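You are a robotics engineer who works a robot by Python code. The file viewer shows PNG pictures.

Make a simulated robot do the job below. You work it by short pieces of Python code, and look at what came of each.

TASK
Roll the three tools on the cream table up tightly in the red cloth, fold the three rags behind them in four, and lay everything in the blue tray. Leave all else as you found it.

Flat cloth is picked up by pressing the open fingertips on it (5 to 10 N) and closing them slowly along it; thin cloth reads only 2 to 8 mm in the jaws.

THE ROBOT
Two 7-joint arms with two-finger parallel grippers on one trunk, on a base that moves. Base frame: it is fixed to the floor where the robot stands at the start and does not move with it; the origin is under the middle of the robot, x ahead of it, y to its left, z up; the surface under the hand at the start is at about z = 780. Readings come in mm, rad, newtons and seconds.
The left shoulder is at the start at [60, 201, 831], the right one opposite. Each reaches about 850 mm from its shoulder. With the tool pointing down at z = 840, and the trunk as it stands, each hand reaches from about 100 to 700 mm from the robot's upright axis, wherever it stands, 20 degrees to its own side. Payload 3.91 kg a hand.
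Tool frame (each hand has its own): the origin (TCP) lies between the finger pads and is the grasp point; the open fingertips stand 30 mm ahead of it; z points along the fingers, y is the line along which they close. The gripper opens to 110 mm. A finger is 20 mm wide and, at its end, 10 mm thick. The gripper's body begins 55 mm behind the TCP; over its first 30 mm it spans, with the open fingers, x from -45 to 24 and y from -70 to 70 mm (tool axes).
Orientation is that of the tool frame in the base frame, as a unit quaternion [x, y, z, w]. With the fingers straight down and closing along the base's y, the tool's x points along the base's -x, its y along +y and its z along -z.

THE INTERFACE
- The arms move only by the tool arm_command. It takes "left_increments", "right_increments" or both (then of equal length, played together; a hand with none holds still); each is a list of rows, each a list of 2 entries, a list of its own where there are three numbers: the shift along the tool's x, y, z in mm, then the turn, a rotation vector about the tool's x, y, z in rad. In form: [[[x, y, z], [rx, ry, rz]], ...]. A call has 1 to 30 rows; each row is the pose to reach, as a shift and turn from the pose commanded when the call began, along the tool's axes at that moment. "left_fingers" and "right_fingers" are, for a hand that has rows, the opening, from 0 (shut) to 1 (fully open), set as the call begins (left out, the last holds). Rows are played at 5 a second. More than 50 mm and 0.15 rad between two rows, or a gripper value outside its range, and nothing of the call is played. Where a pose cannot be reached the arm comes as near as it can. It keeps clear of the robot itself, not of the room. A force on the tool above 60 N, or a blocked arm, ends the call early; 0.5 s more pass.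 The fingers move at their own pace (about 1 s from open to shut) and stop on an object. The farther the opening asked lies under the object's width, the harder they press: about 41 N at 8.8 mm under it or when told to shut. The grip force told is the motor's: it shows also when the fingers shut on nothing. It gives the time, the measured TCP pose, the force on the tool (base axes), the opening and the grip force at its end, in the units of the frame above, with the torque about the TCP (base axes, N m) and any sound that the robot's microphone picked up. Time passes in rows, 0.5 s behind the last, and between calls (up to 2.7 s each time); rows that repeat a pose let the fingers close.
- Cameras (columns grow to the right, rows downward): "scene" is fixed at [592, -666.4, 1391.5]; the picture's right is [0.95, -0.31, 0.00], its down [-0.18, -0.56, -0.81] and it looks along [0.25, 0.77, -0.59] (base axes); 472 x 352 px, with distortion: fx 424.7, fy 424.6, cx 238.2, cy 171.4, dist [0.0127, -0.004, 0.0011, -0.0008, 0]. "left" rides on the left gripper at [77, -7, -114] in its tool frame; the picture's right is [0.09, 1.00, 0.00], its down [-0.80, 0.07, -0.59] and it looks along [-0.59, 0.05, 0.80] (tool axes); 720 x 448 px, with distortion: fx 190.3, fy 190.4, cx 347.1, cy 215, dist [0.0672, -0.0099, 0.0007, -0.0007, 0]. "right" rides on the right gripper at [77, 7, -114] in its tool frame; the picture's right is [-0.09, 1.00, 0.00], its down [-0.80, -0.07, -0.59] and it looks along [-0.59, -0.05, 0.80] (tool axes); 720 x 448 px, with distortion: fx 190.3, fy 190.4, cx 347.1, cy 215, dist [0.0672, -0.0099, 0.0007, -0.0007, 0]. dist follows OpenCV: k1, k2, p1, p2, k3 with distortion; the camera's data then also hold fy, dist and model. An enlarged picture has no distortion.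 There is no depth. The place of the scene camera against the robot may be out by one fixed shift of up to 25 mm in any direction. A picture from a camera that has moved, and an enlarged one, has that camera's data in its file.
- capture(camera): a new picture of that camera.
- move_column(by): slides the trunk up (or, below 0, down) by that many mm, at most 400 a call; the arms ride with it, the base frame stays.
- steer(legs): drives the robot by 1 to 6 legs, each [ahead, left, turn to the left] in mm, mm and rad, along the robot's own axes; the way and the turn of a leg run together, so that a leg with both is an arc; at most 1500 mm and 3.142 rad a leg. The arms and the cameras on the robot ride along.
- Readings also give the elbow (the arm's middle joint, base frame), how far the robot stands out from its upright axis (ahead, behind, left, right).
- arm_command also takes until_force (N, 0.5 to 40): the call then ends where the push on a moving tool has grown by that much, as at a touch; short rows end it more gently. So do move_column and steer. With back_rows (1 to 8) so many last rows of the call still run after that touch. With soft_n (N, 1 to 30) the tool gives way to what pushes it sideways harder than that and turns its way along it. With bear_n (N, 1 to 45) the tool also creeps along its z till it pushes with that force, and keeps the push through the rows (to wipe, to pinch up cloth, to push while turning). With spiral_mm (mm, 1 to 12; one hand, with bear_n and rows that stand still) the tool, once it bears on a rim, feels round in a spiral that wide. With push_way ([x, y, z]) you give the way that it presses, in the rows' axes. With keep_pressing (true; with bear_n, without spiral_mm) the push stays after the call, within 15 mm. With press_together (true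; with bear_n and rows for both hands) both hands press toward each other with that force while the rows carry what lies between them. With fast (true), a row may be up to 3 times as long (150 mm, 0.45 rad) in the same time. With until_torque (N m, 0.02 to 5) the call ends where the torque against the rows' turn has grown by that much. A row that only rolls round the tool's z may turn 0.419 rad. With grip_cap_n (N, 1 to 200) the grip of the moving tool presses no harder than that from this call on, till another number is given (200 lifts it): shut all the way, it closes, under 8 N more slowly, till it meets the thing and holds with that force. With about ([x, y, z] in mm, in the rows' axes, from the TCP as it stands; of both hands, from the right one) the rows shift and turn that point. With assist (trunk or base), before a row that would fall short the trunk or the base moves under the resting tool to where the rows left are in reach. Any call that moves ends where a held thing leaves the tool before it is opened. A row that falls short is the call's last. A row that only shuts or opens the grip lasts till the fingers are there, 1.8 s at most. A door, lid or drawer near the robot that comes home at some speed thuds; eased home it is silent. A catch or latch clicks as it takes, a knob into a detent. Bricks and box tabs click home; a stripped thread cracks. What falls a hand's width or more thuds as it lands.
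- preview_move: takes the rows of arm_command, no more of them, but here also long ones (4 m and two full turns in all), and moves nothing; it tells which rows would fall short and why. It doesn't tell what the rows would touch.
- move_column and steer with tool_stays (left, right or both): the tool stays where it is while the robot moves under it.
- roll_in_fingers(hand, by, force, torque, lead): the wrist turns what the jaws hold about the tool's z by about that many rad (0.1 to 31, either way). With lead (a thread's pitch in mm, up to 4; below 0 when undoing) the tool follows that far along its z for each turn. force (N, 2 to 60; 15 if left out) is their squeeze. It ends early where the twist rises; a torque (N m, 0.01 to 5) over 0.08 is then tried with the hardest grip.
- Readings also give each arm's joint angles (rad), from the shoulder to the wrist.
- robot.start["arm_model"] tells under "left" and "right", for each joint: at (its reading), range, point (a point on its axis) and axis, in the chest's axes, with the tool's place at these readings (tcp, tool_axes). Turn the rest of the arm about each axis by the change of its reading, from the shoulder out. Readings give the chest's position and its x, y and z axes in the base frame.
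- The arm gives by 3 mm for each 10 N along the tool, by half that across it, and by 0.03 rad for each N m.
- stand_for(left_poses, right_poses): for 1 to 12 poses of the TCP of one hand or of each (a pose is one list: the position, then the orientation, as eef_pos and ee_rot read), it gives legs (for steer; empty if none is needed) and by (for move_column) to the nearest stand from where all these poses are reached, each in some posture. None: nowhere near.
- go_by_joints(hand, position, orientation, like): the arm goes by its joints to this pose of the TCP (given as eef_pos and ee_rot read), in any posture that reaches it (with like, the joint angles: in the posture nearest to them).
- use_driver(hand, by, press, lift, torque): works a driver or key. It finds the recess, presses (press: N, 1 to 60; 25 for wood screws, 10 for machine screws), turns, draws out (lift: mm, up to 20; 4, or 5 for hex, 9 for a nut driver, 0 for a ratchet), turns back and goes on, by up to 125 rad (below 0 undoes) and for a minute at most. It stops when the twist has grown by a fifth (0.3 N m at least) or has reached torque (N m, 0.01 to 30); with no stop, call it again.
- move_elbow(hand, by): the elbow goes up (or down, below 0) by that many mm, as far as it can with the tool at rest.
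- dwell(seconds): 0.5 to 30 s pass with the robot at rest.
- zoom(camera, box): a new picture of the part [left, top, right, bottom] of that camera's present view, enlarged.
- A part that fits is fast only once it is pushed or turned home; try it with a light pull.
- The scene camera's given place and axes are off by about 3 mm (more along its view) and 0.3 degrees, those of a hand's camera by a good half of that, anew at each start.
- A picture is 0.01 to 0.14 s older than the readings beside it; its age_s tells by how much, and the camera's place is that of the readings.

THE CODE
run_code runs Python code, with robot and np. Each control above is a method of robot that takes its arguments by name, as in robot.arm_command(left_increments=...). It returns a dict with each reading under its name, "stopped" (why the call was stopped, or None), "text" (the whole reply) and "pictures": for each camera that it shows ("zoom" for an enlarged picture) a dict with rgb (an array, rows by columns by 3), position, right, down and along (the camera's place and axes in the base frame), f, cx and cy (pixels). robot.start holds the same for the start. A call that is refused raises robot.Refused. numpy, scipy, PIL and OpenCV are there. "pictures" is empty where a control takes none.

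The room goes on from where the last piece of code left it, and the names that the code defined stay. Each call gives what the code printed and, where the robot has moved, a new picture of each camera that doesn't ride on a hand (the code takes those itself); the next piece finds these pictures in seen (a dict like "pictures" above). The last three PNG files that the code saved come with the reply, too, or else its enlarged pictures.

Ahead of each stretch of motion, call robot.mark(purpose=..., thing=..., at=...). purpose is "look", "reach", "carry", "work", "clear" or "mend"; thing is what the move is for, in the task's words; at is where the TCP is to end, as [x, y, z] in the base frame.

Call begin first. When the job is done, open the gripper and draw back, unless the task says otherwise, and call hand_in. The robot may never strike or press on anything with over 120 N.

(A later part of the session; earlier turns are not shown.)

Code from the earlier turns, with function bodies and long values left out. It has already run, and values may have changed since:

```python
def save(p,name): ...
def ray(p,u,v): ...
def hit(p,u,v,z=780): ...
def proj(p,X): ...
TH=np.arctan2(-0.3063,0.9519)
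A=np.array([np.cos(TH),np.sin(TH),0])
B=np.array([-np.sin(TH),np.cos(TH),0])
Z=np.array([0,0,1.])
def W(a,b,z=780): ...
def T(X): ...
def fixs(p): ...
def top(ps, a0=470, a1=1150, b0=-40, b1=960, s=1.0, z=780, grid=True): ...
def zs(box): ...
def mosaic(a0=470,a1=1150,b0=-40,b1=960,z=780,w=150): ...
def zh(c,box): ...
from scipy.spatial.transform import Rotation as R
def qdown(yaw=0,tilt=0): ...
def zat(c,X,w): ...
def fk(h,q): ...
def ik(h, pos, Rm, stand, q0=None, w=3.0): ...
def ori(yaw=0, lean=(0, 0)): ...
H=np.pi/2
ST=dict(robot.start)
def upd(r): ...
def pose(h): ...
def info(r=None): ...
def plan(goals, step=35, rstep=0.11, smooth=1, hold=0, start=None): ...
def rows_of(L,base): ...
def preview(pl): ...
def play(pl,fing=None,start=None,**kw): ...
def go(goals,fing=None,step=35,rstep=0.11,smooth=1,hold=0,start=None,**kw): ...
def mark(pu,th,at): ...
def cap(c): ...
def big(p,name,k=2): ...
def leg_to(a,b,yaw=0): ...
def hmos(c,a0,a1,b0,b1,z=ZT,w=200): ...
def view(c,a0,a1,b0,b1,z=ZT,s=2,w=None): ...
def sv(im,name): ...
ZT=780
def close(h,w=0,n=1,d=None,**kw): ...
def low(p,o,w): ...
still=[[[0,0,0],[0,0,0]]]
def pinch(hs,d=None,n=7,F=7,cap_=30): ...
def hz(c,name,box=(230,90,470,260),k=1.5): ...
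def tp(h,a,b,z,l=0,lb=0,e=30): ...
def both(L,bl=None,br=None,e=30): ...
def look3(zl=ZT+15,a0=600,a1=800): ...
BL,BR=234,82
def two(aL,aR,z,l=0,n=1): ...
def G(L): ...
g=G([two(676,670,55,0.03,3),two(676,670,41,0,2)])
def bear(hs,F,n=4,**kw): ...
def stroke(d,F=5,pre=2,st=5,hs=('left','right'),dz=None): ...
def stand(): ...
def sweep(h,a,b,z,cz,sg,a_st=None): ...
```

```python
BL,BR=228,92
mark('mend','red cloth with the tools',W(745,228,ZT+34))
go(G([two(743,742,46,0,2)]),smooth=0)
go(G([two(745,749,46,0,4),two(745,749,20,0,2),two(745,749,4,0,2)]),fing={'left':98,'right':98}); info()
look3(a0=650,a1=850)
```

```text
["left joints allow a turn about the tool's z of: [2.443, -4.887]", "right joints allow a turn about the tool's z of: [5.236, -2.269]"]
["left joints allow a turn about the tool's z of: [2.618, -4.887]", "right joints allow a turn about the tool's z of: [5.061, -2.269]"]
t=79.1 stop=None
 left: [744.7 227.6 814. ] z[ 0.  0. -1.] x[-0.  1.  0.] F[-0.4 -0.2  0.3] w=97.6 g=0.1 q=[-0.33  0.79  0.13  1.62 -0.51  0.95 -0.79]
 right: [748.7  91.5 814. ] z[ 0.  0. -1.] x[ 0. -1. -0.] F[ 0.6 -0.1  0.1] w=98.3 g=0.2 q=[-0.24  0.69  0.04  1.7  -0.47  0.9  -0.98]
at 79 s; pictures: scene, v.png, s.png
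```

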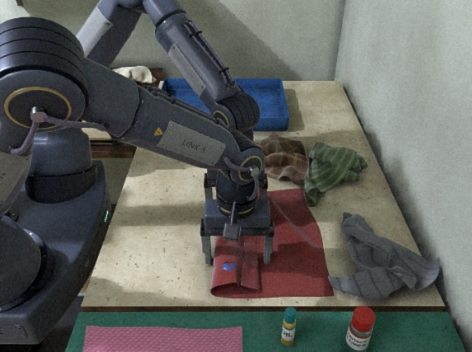

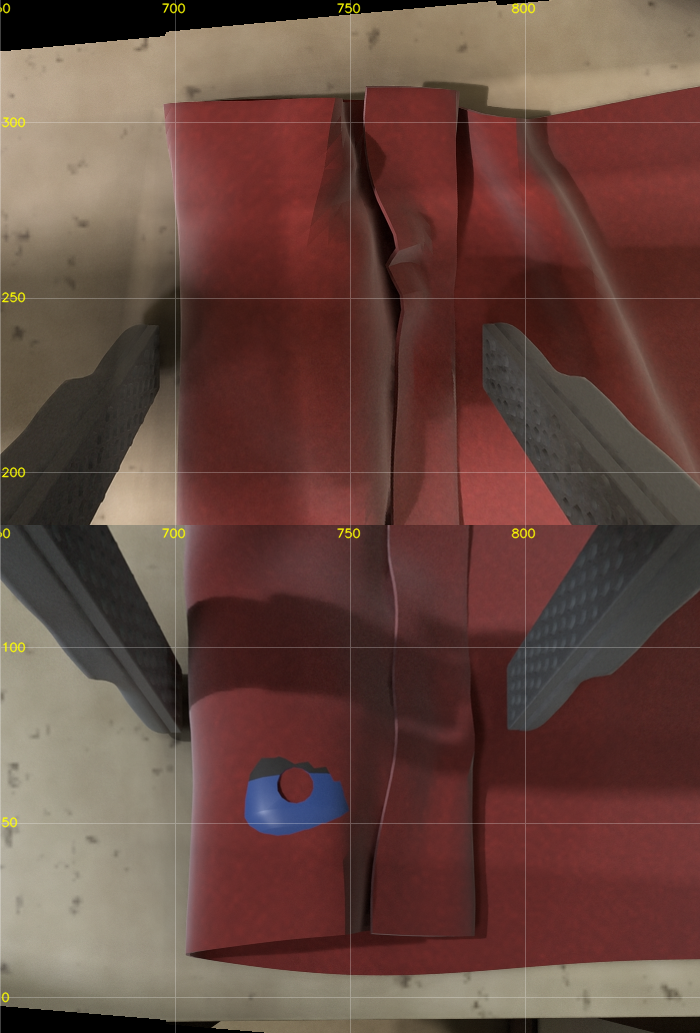

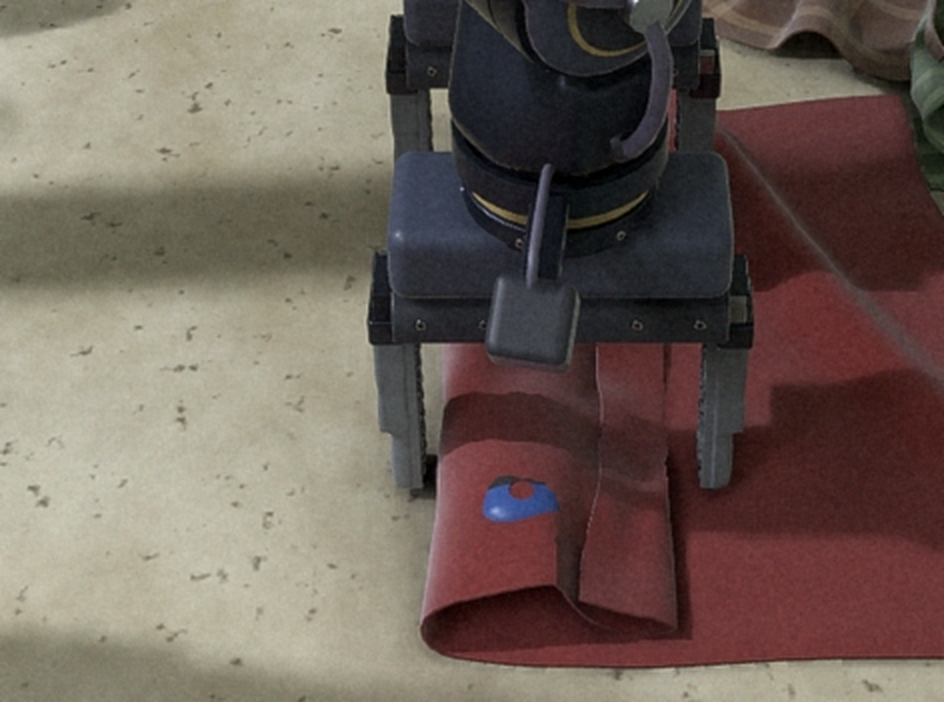

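```python
mark('work','red cloth with the tools',W(745,228,ZT+34))
go(G([two(745,737,4,0,4)]),fing={'left':0,'right':0},smooth=0,hold=4,grip_cap_n=25); info()
look3(a0=650,a1=850)
```

```text
["left joints allow a turn about the tool's z of: [2.443, -4.887]", "right joints allow a turn about the tool's z of: [5.236, -2.443]"]
t=81.2 stop=None
 left: [745.3 227.5 814.3] z[ 0.  0. -1.] x[0. 1. 0.] F[ 0.6 -0.5  2.2] w=45.4 g=4.7 q=[-0.33  0.79  0.13  1.62 -0.51  0.96 -0.8 ]
 right: [737.3  91.9 813.6] z[-0.   -0.01 -1.  ] x[ 0.   -1.    0.01] F[ 0.5  0.5 -0.1] w=48.5 g=12.7 q=[-0.26  0.68  0.04  1.73 -0.47  0.9  -0.96]
at 83 s; pictures: scene, v.png, s.png
```

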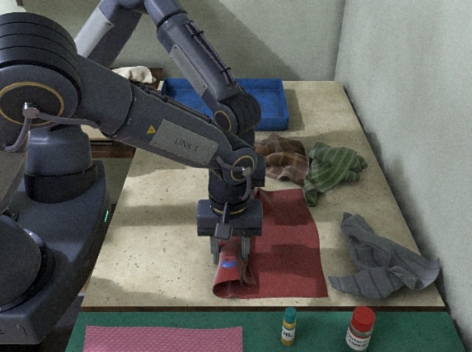

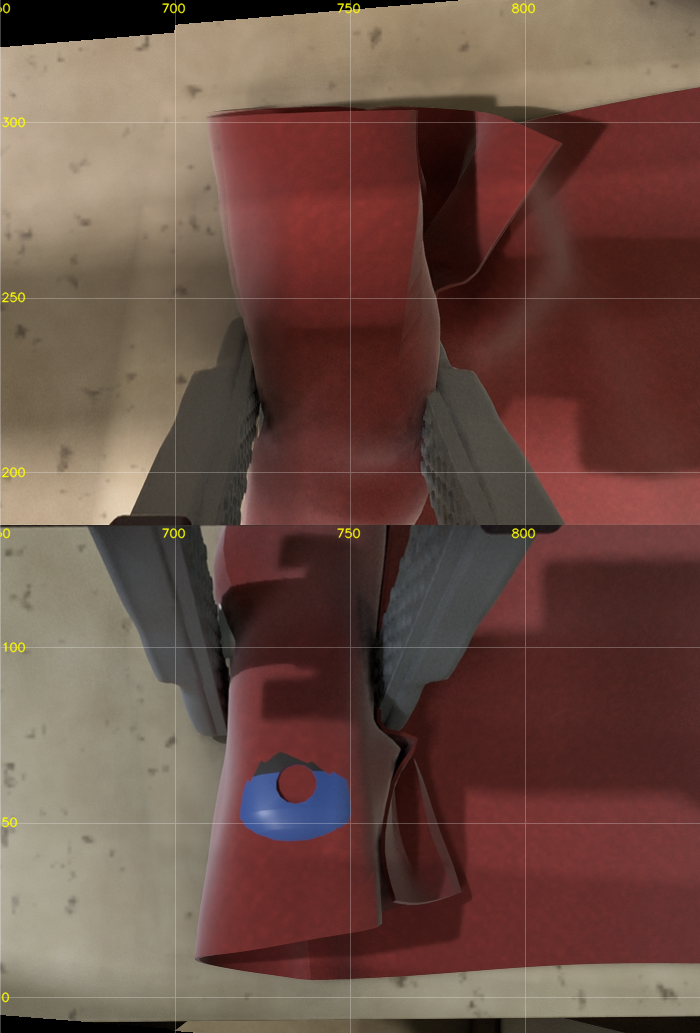

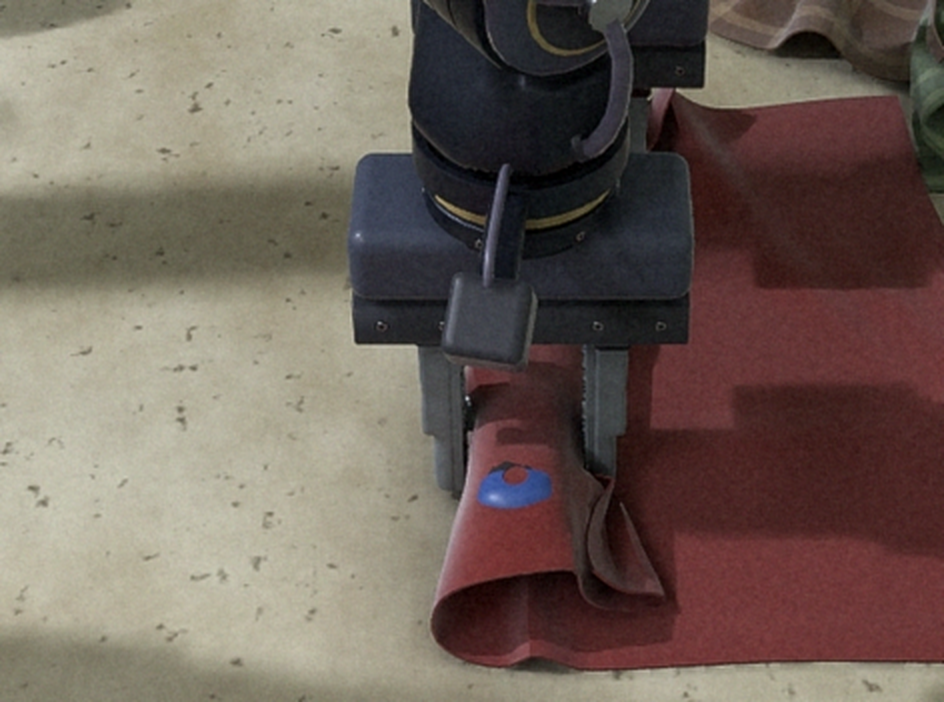

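```python
def lean(h):
    z=T(pose(h)[1].apply([0,0,1])); return np.arctan2(z[0],-z[2])
def rigid(h,c0,L):
    # c0=(a,z) axis now; L=[(a,z,dlean[,n])]
    p,o=pose(h); b=T(p)[1]; out=[]
    for x in L:
        Rr=R.from_rotvec(-x[2]*B); out.append((W(x[0],b,ZT+x[1])+Rr.apply(p-W(c0[0],b,ZT+c0[1])),Rr*o)+tuple(x[3:]))
    return out
L=[(735,33,-0.1),(715,41,-0.45),(683,41,-0.92)]
g={h:rigid(h,(741,22),L) for h in('left','right')}
mark('work','red cloth with the tools',g['left'][-1][0])
pl=plan(g,step=14,rstep=0.09); preview(pl); play(pl); info()
def look4():
    sv(np.vstack([zh('left',(170,40,530,264))['rgb'],zh('right',(170,40,530,264))['rgb']]),'v.png')
    big(zs([130,170,330,320]),'s.png',2)
look4()
```

```text
preview: every row is in reach
["left joints allow a turn about the tool's z of: [2.443, -4.538]", "right joints allow a turn about the tool's z of: [4.712, -2.269]"]
t=86.2 stop=None
 left: [695.6 228.8 824. ] z[-0.8 -0.  -0.6] x[ 0.01  1.   -0.01] F[ 0.7  2.  -2.9] w=38.9 g=24.6 q=[-0.17  1.15  0.24  1.13 -0.12  1.84 -0.99]
 right: [689.5  91.6 831.7] z[-0.8  -0.   -0.61] x[ 0. -1. -0.] F[-2.7 -4.4  0.1] w=38.6 g=23.5 q=[-0.12  1.03  0.12  1.25 -0.13  1.83 -1.14]
at 87 s; pictures: scene, v.png, s.png
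```

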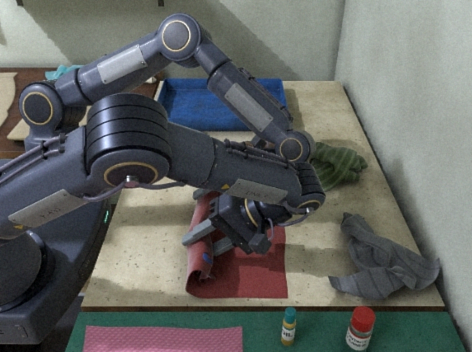

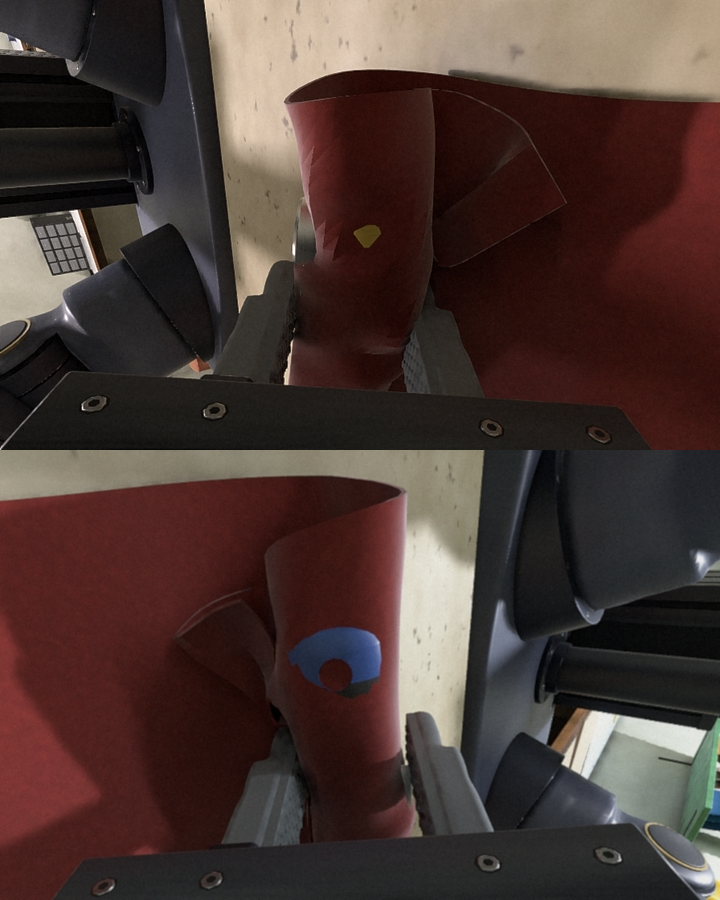

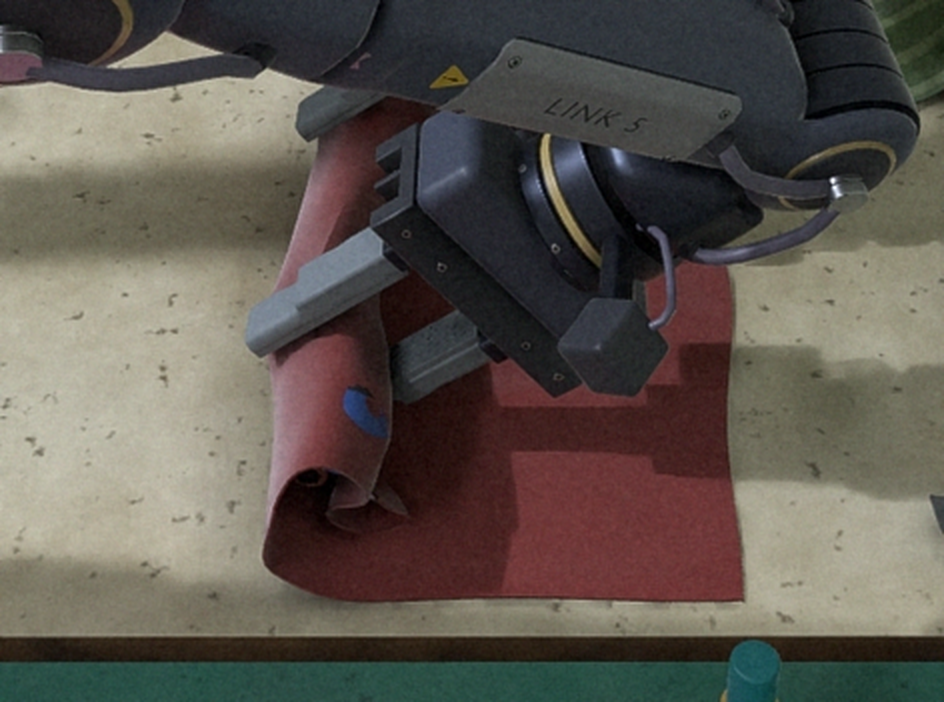

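```python
big(zh('left',(270,100,390,230)),'l.png',1.3); big(zh('right',(310,130,430,240)),'r.png',1.3)
big(zs([170,185,250,300]),'s.png',2)
```

```text
at 88 s; pictures: l.png, r.png, s.png
```

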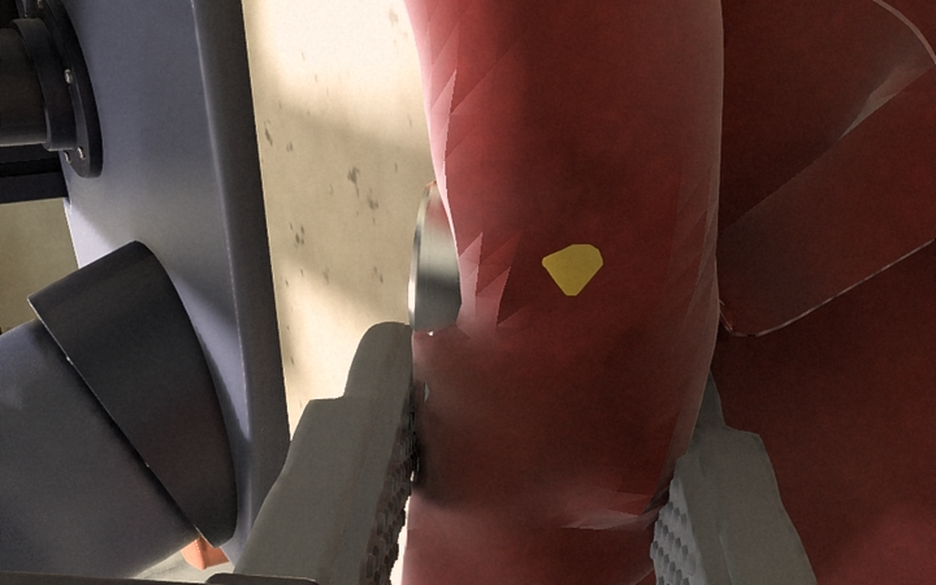

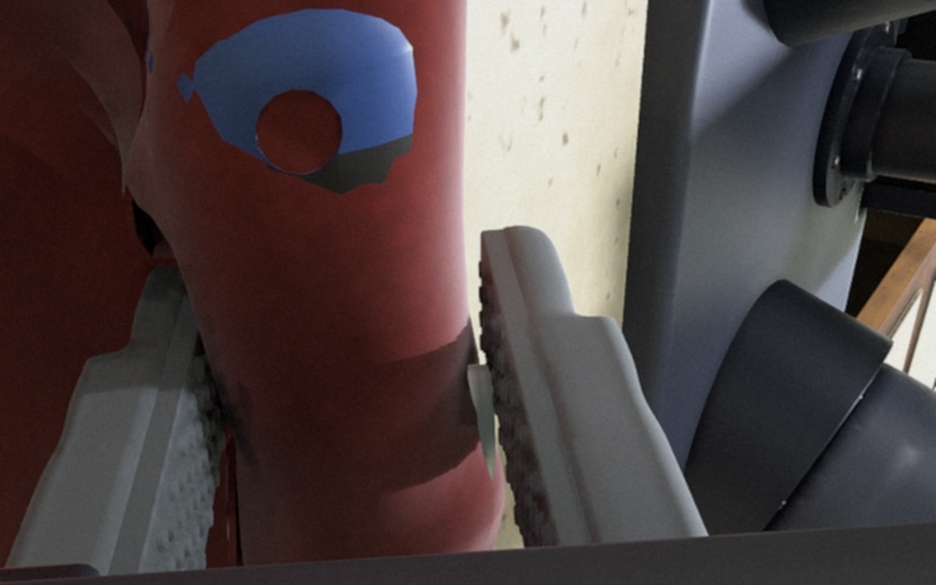

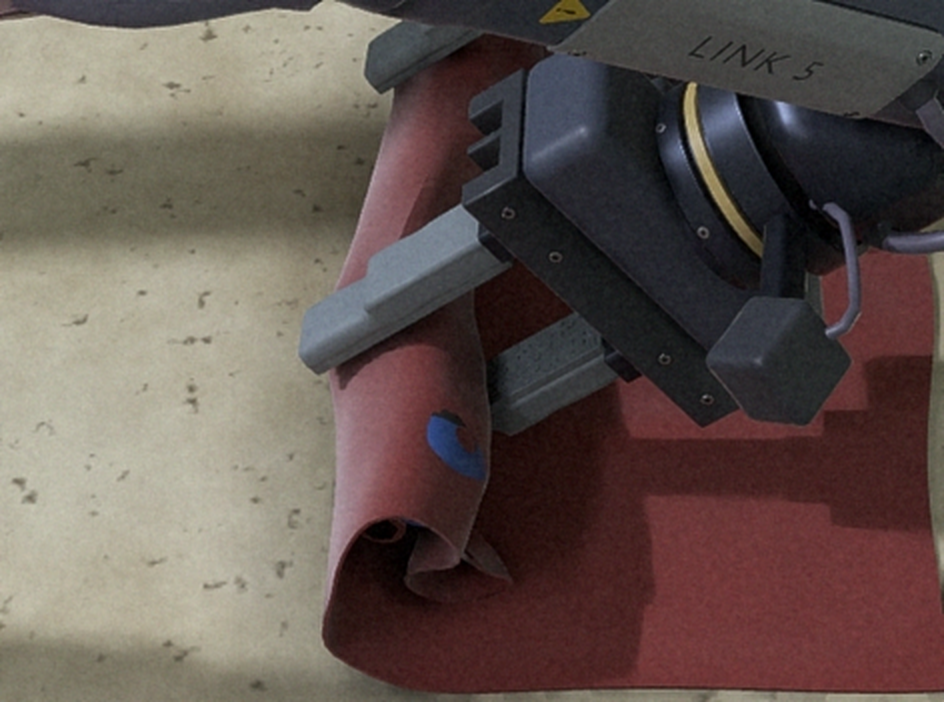

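```python
L=[(668,36,0.4),(652,27,0.78),(650,23,0.84,2)]
g={h:rigid(h,(683,41),L) for h in('left','right')}
for h in g: print(h,[round(low(x[0],x[1],39)-ZT,1) for x in g[h]],T(g[h][-1][0]))
mark('mend','red cloth with the tools',g['left'][-1][0])
pl=plan(g,step=14,rstep=0.1); play(pl); info()
close(['left','right'],62,n=2); info()
look3(a0=560,a1=760)
```

```text
left [np.float64(2.9), np.float64(4.1), np.float64(2.0)] [656.15258584 228.75441909 814.35865613]
right [np.float64(7.7), np.float64(5.4), np.float64(2.7)] [646.36051782  91.59917488 814.97053127]
["left joints allow a turn about the tool's z of: [2.793, -4.887]", "right joints allow a turn about the tool's z of: [5.236, -2.618]"]
t=90.5 stop=None
 left: [656.7 228.7 815.1] z[-0.08 -0.   -1.  ] x[ 0.01  1.   -0.  ] F[1.6 1.8 0.7] w=38.9 g=24.9 q=[-0.36  0.67  0.17  1.88 -0.47  0.91 -0.71]
 right: [646.8  92.4 817.7] z[-0.07 -0.   -1.  ] x[ 0.01 -1.    0.  ] F[-1.2 -1.3  6.6] w=38.6 g=22.6 q=[-0.29  0.53  0.07  2.01 -0.46  0.85 -0.87]
t=91.9 stop=None
 left: [656.2 227.9 815. ] z[-0.07  0.01 -1.  ] x[0.01 1.   0.01] F[ 0.2 -0.5  0.6] w=61.9 g=0.4 q=[-0.38  0.67  0.16  1.88 -0.48  0.91 -0.69]
 right: [646.3  92.1 817.6] z[-0.07 -0.   -1.  ] x[ 0.01 -1.    0.  ] F[ 0.2 -0.2 -0.1] w=62.6 g=0.0 q=[-0.29  0.53  0.07  2.01 -0.46  0.85 -0.87]
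at 92 s; pictures: scene, v.png, s.png
```

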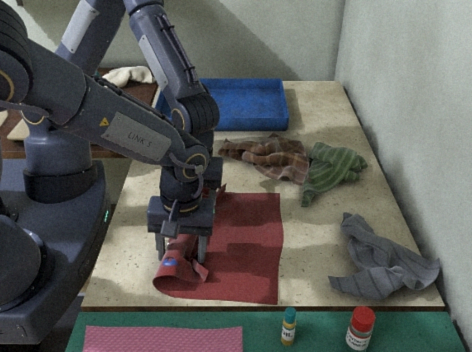

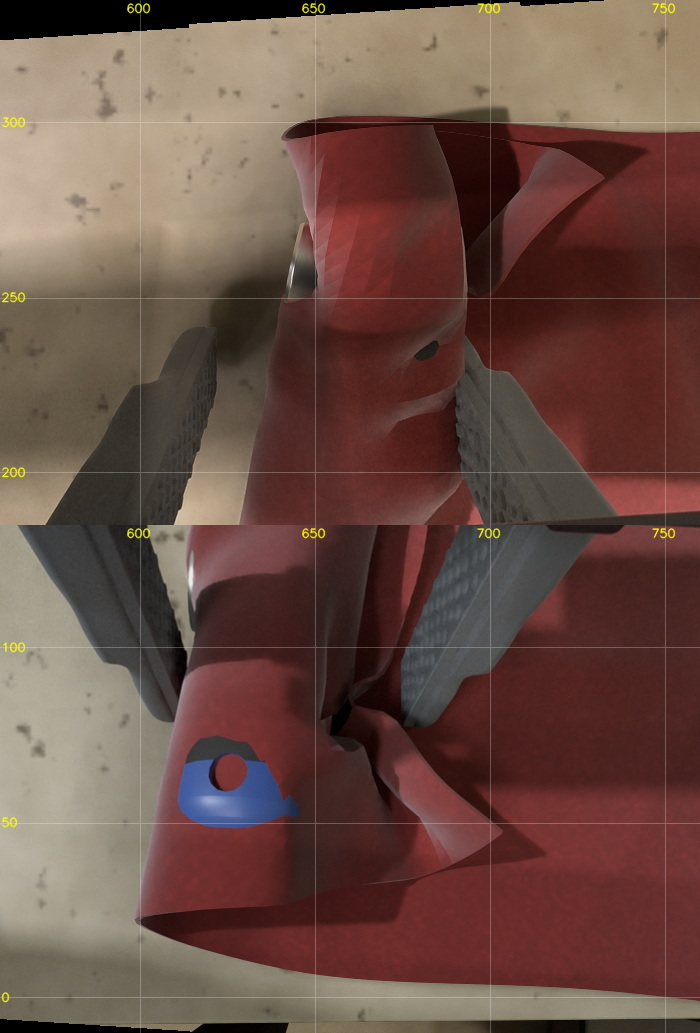

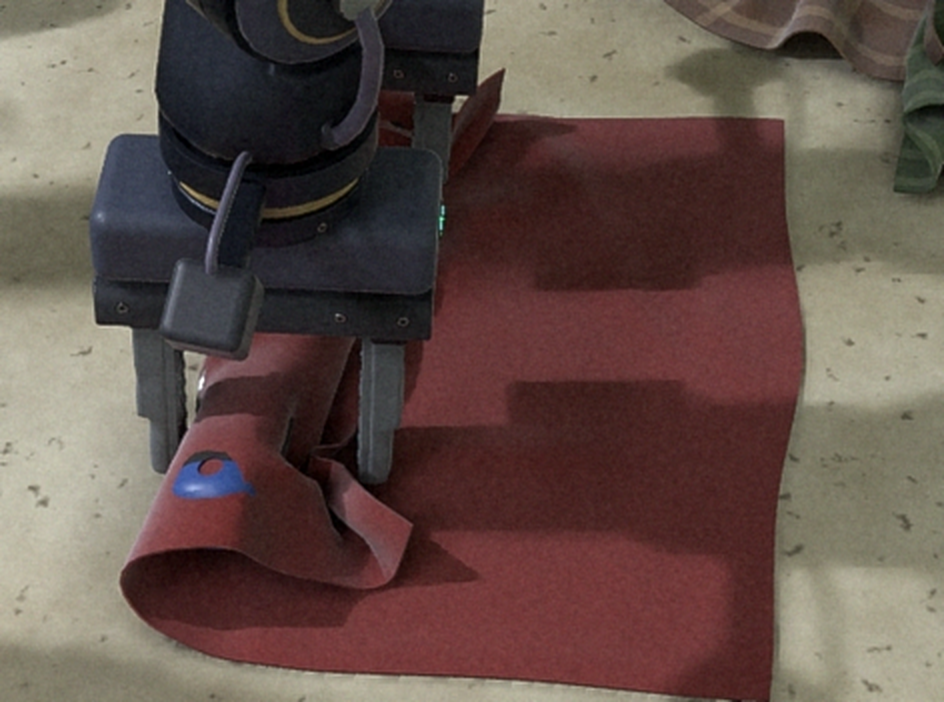

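```python
BL,BR=236,84
mark('reach','red cloth with the tools',W(670,236,ZT+66))
g={'left':[tp('left',657,228,48,-0.08)],'right':[tp('right',641,92,48,-0.08)]}
go(g,step=22,smooth=0)
go(G([two(661,619,50,-0.25,4),two(661,617,42,-0.3,1)]),fing={'left':0,'right':0},grip_cap_n=200); info()
look3(a0=560,a1=760)
```

```text
["left joints allow a turn about the tool's z of: [2.793, -4.887]", "right joints allow a turn about the tool's z of: [5.236, -2.793]"]
["left joints allow a turn about the tool's z of: [2.793, -5.061]", "right joints allow a turn about the tool's z of: [5.411, -2.793]"]
t=95.1 stop=None
 left: [670.  236.6 850.9] z[-0.3  -0.   -0.96] x[ 0.  1. -0.] F[-0.2 -0.7  1.4] w=0.0 g=26.9 q=[-0.28  0.71  0.22  1.66 -0.31  1.23 -0.87]
 right: [626.2  84.2 851.1] z[-0.3   0.   -0.95] x[-0. -1.  0.] F[-0.7  0.2  0.5] w=0.0 g=31.0 q=[-0.23  0.52  0.12  1.91 -0.3   1.15 -1.  ]
at 95 s; pictures: scene, v.png, s.png
```

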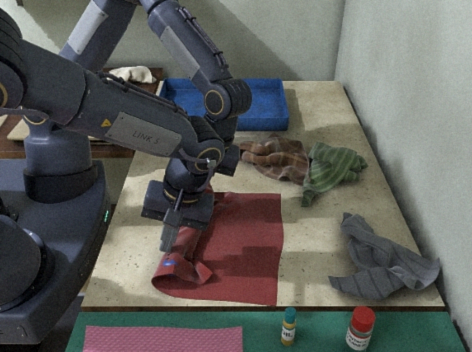

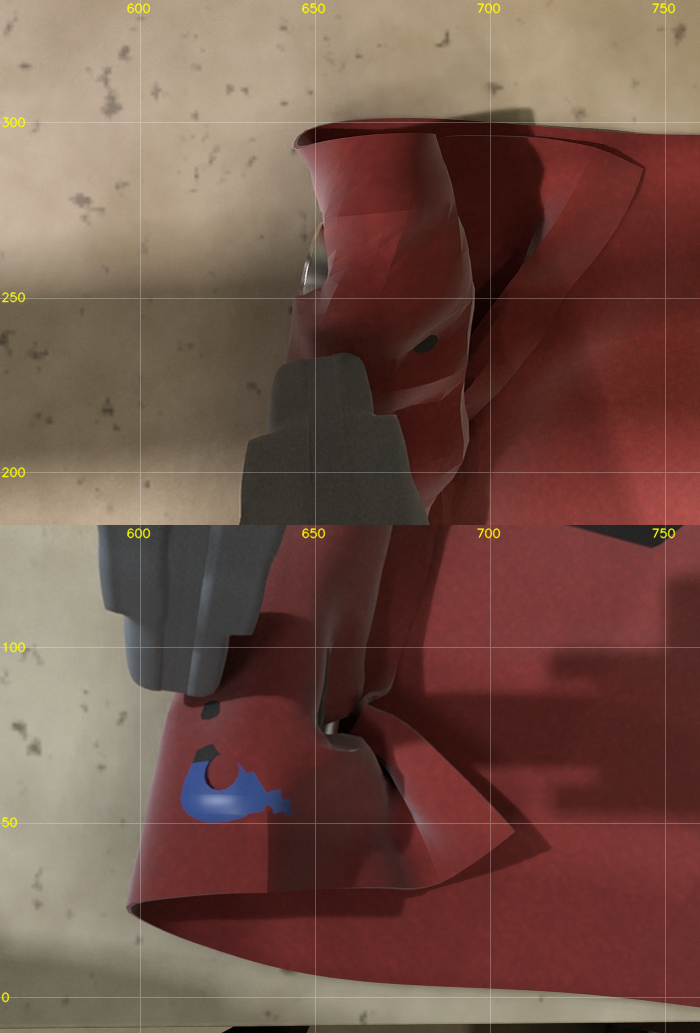

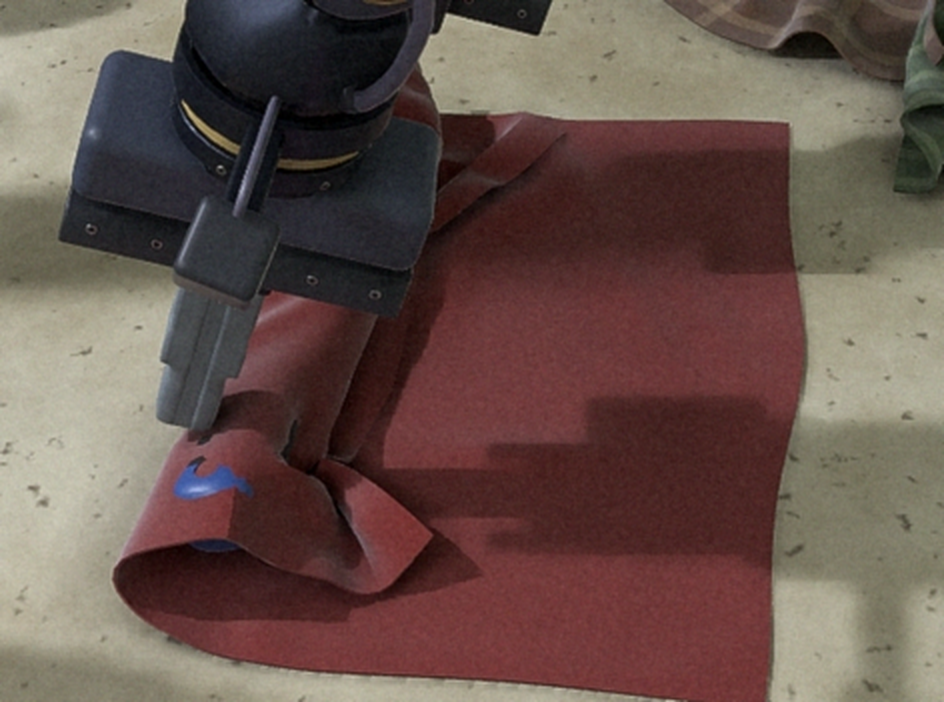

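```python
mark('work','red cloth with the tools',W(728,236,ZT+58))
def stroke(d,F=5,pre=1,st=5,hs=('left','right'),dz=None):
    n=int(np.ceil(max(d.values())/st)); a={}
    for h in hs:
        o=pose(h)[1].inv()
        a[h+'_increments']=still*pre+[[[float(v) for v in o.apply(A*d[h]*k/n+(Z*dz(k/n) if dz else 0))],[0,0,0]] for k in range(1,n+1)]
    r=upd(robot.arm_command(**a,bear_n=F))
    if r['stopped']: print('STOPPED',r['stopped'])
    return r
stroke({'left':56,'right':62},F=5,st=4,dz=lambda s:-9*max(0,(s-0.25)/0.75)); info(); look3(a0=580,a1=780)
```

```text
t=98.9 stop=None
 left: [726.7 235.9 846.8] z[-0.3   0.   -0.95] x[-0.  1.  0.] F[-1.1 -0.8  9.9] w=0.0 g=27.3 q=[-0.26  0.83  0.2   1.44 -0.33  1.33 -0.94]
 right: [683.5  84.7 828.1] z[-0.3  -0.   -0.95] x[-0. -1.  0.] F[-2.7 -0.4  3.7] w=0.0 g=31.4 q=[-0.19  0.68  0.1   1.7  -0.32  1.19 -1.05]
at 99 s; pictures: scene, v.png, s.png
```

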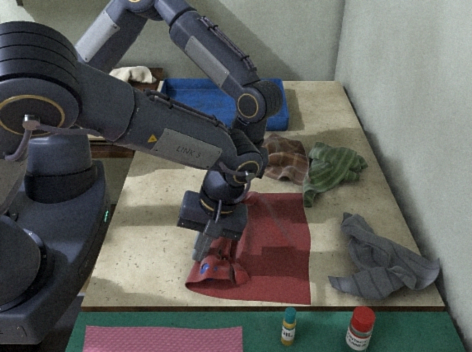

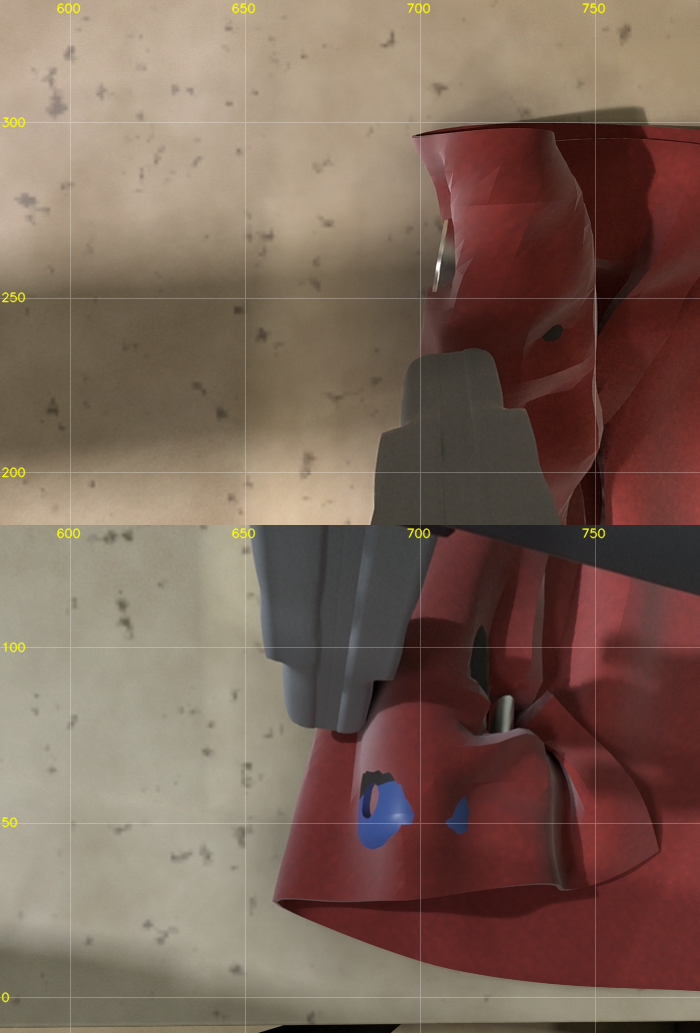

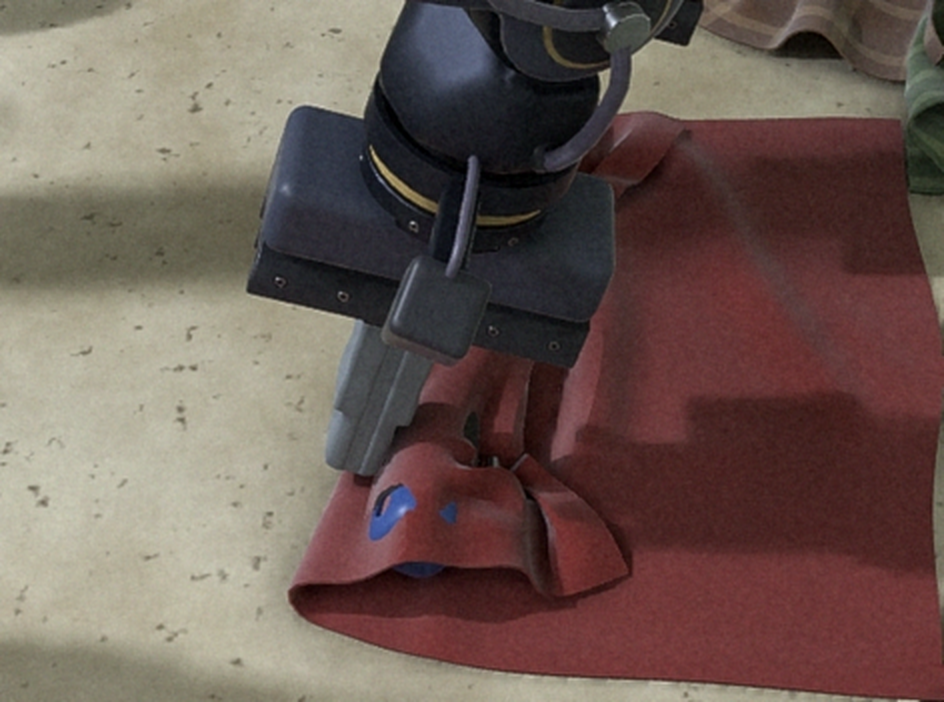

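```python
mark('mend','red cloth',W(865,225,ZT+100))
pL,oL=pose('left'); pR,oR=pose('right')
g={'left':[(pL+W(0,0,30),oL),tp('left',850,225,75,-0.05)],'right':[(pR+W(-3,0,48),oR),tp('right',850,80,75,-0.05)]}
go(g,fing={'left':28,'right':28}); info()
sv(np.vstack([view('left',660,960,170,330,z=ZT+3,s=3.5),view('right',660,960,-20,135,z=ZT+3,s=3.5)]),'v.png')
big(zs([160,170,360,320]),'s.png',2)
```

```text
["left joints allow a turn about the tool's z of: [2.094, -4.538]", "right joints allow a turn about the tool's z of: [4.887, -1.92]"]
t=101.2 stop=None
 left: [851.3 225.4 881.6] z[-0.05  0.   -1.  ] x[-0.  1.  0.] F[-0.4 -0.   0.1] w=27.9 g=0.0 q=[-0.3   0.97  0.16  1.   -0.44  1.39 -1.02]
 right: [851.7  79.9 883.9] z[-0.05  0.   -1.  ] x[-0. -1. -0.] F[ 0.  -0.1 -0.2] w=27.9 g=0.0 q=[-0.19  0.86  0.09  1.11 -0.4   1.34 -1.18]
at 101 s; pictures: scene, v.png, s.png
```

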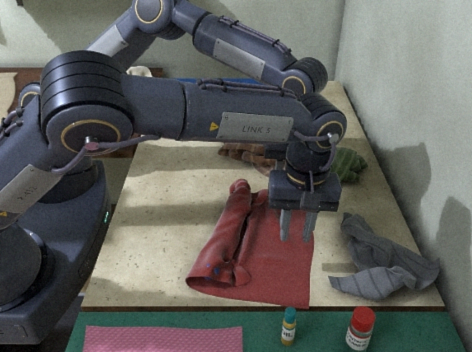

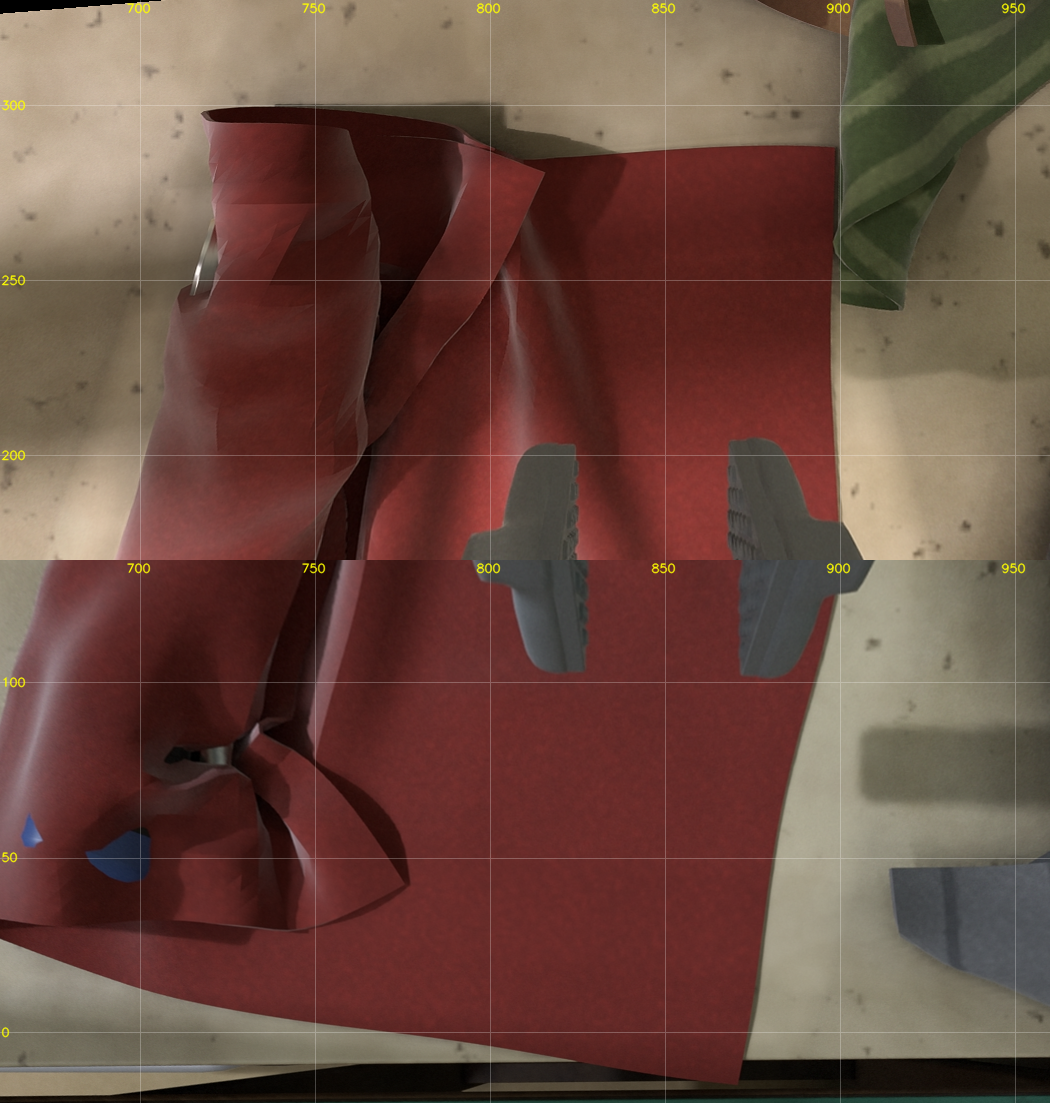

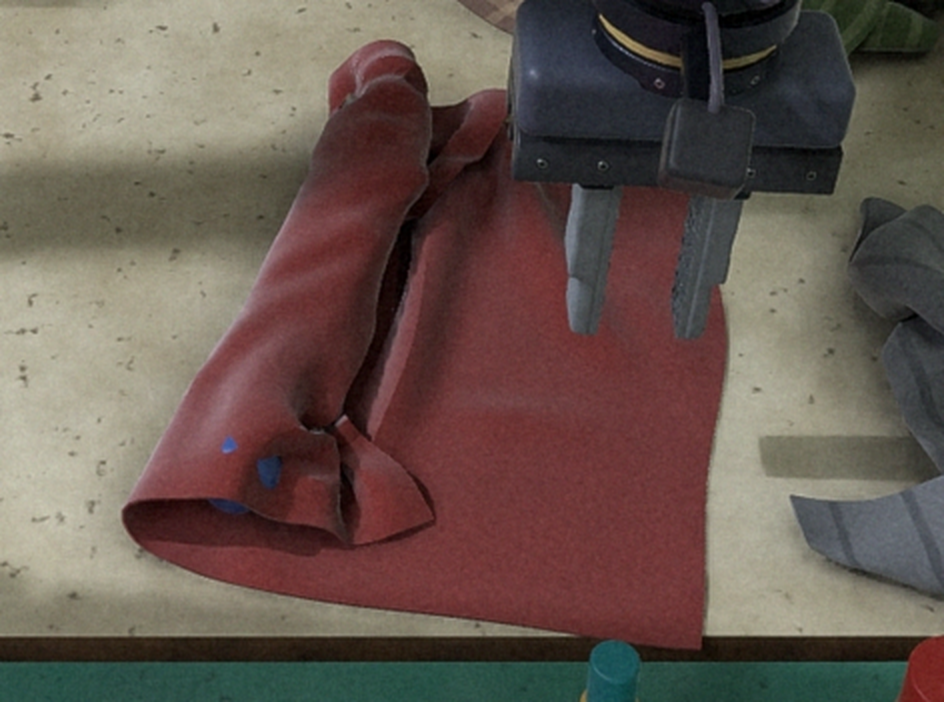

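```python
def pinch(hs,d=None,n=5,F=7,cap_=30):
    a={}
    for h in hs:
        dd=np.zeros(3) if d is None or h not in d else pose(h)[1].inv().apply(d[h])
        a[h+'_increments']=[[[float(v) for v in dd*min(1,(k+1)/2)],[0,0,0]] for k in range(n)]; a[h+'_fingers']=0.
    r=upd(robot.arm_command(**a,bear_n=F,grip_cap_n=cap_))
    if r['stopped']: print('STOPPED',r['stopped'])
    return r
oL=ori(-H-0.05); oR=ori(H-0.17)
mark('reach','red cloth',W(877,222,ZT+31))
go({'left':[(W(877,222,ZT+55),oL),(W(877,222,ZT+34),oL)],'right':[(W(863,72,ZT+55),oR),(W(863,72,ZT+34),oR)]},step=25)
bear(['left','right'],7,n=4); info()
mark('work','red cloth',W(869,222,ZT+31))
pinch(['left','right'],{'left':-8*A,'right':-8*A}); info()
look4()
```

```text
["left joints allow a turn about the tool's z of: [2.094, -4.538]", "right joints allow a turn about the tool's z of: [4.712, -2.269]"]
t=103.8 stop=None
 left: [877.3 221.6 811.4] z[ 0. -0. -1.] x[ 0.05  1.   -0.  ] F[-1.2 -0.5  8.3] w=27.9 g=0.1 q=[-0.27  1.1   0.14  0.98 -0.49  1.23 -1.08]
 right: [863.1  71.7 811.6] z[ 0.01  0.   -1.  ] x[-0.16 -0.99 -0.  ] F[-0.1 -0.3  8.2] w=27.9 g=0.1 q=[-0.16  0.93  0.03  1.2  -0.42  1.11 -1.02]
t=106.0 stop=None
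 left: [869.2 221.6 811.4] z[ 0.  0. -1.] x[0.05 1.   0.  ] F[-0.4 -0.2  5.7] w=2.1 g=25.4 q=[-0.27  1.08  0.14  1.03 -0.49  1.2  -1.06]
 right: [855.6  72.5 811.6] z[ 0.   -0.01 -1.  ] x[-0.17 -0.99  0.01] F[-0.5 -0.8  5.6] w=2.1 g=25.5 q=[-0.17  0.92  0.03  1.23 -0.42  1.1  -1.  ]
at 106 s; pictures: scene, v.png, s.png
```

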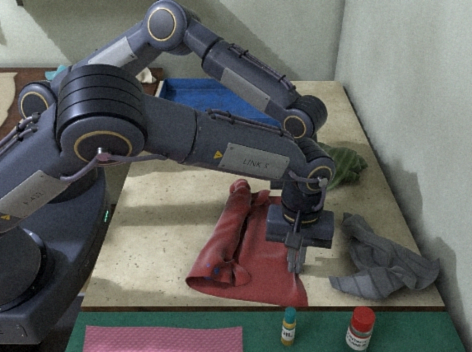

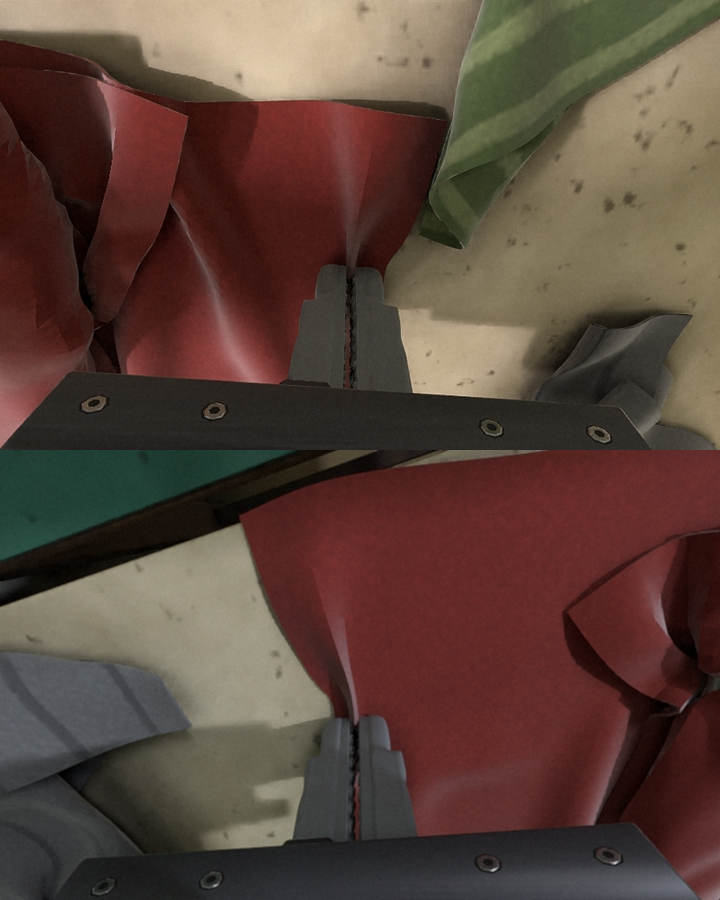

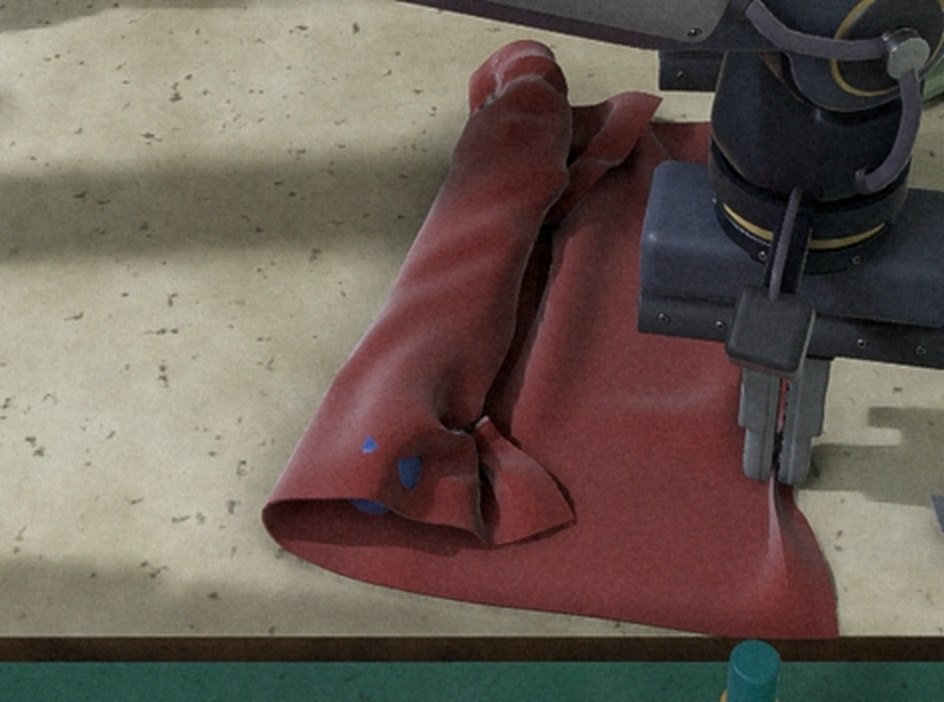

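```python
def tq(h,a,b,z,l=0,yw=0,e=30):
    o=R.from_rotvec(yw*Z)*ori(-H if h=='left' else H,(l,0)); return (W(a,b,ZT+z)-e*o.apply([0,0,1]),o)
gl=[tq('left',*x) for x in[(864,222,22,0,-.06),(845,224,55,0.03,-.08),(803,228,84,0.15,-.12),(755,233,86,0.35,-.16),(715,238,66,0.55,-.2),(699,240,42,0.68,-.22),(693,241,20,0.72,-.22)]]
gr=[tq('right',*x) for x in[(851,72,22,0,-.17),(830,74,58,0.03,-.17),(783,78,90,0.15,-.18),(725,83,92,0.35,-.2),(677,88,68,0.55,-.22),(655,91,42,0.68,-.22),(647,92,20,0.72,-.22)]]
pl=plan({'left':gl,'right':gr},step=24); r=preview(pl)
if 'every row' in r['text']:
    mark('work','red cloth',gl[-1][0]); play(pl); info(); look4()
```

```text
preview: every row is in reach
["left joints allow a turn about the tool's z of: [4.538, -3.316]", "right joints allow a turn about the tool's z of: [1.92, -4.712]"]
t=109.8 stop=None
 left: [671.4 245.4 820.1] z[ 0.63 -0.15 -0.76] x[ 0.23  0.97 -0.01] F[-1.3 -3.8  0.7] w=2.1 g=25.1 q=[-0.64  0.55 -0.12  2.39 -2.26  0.52  0.86]
 right: [627.6  96.9 819.9] z[ 0.64 -0.13 -0.76] x[-0.21 -0.98 -0.01] F[ 2.6  4.3 -0.2] w=2.1 g=26.0 q=[-0.86  0.55 -0.2   2.49 -1.85  0.71  1.02]
at 110 s; pictures: scene, v.png, s.png
```

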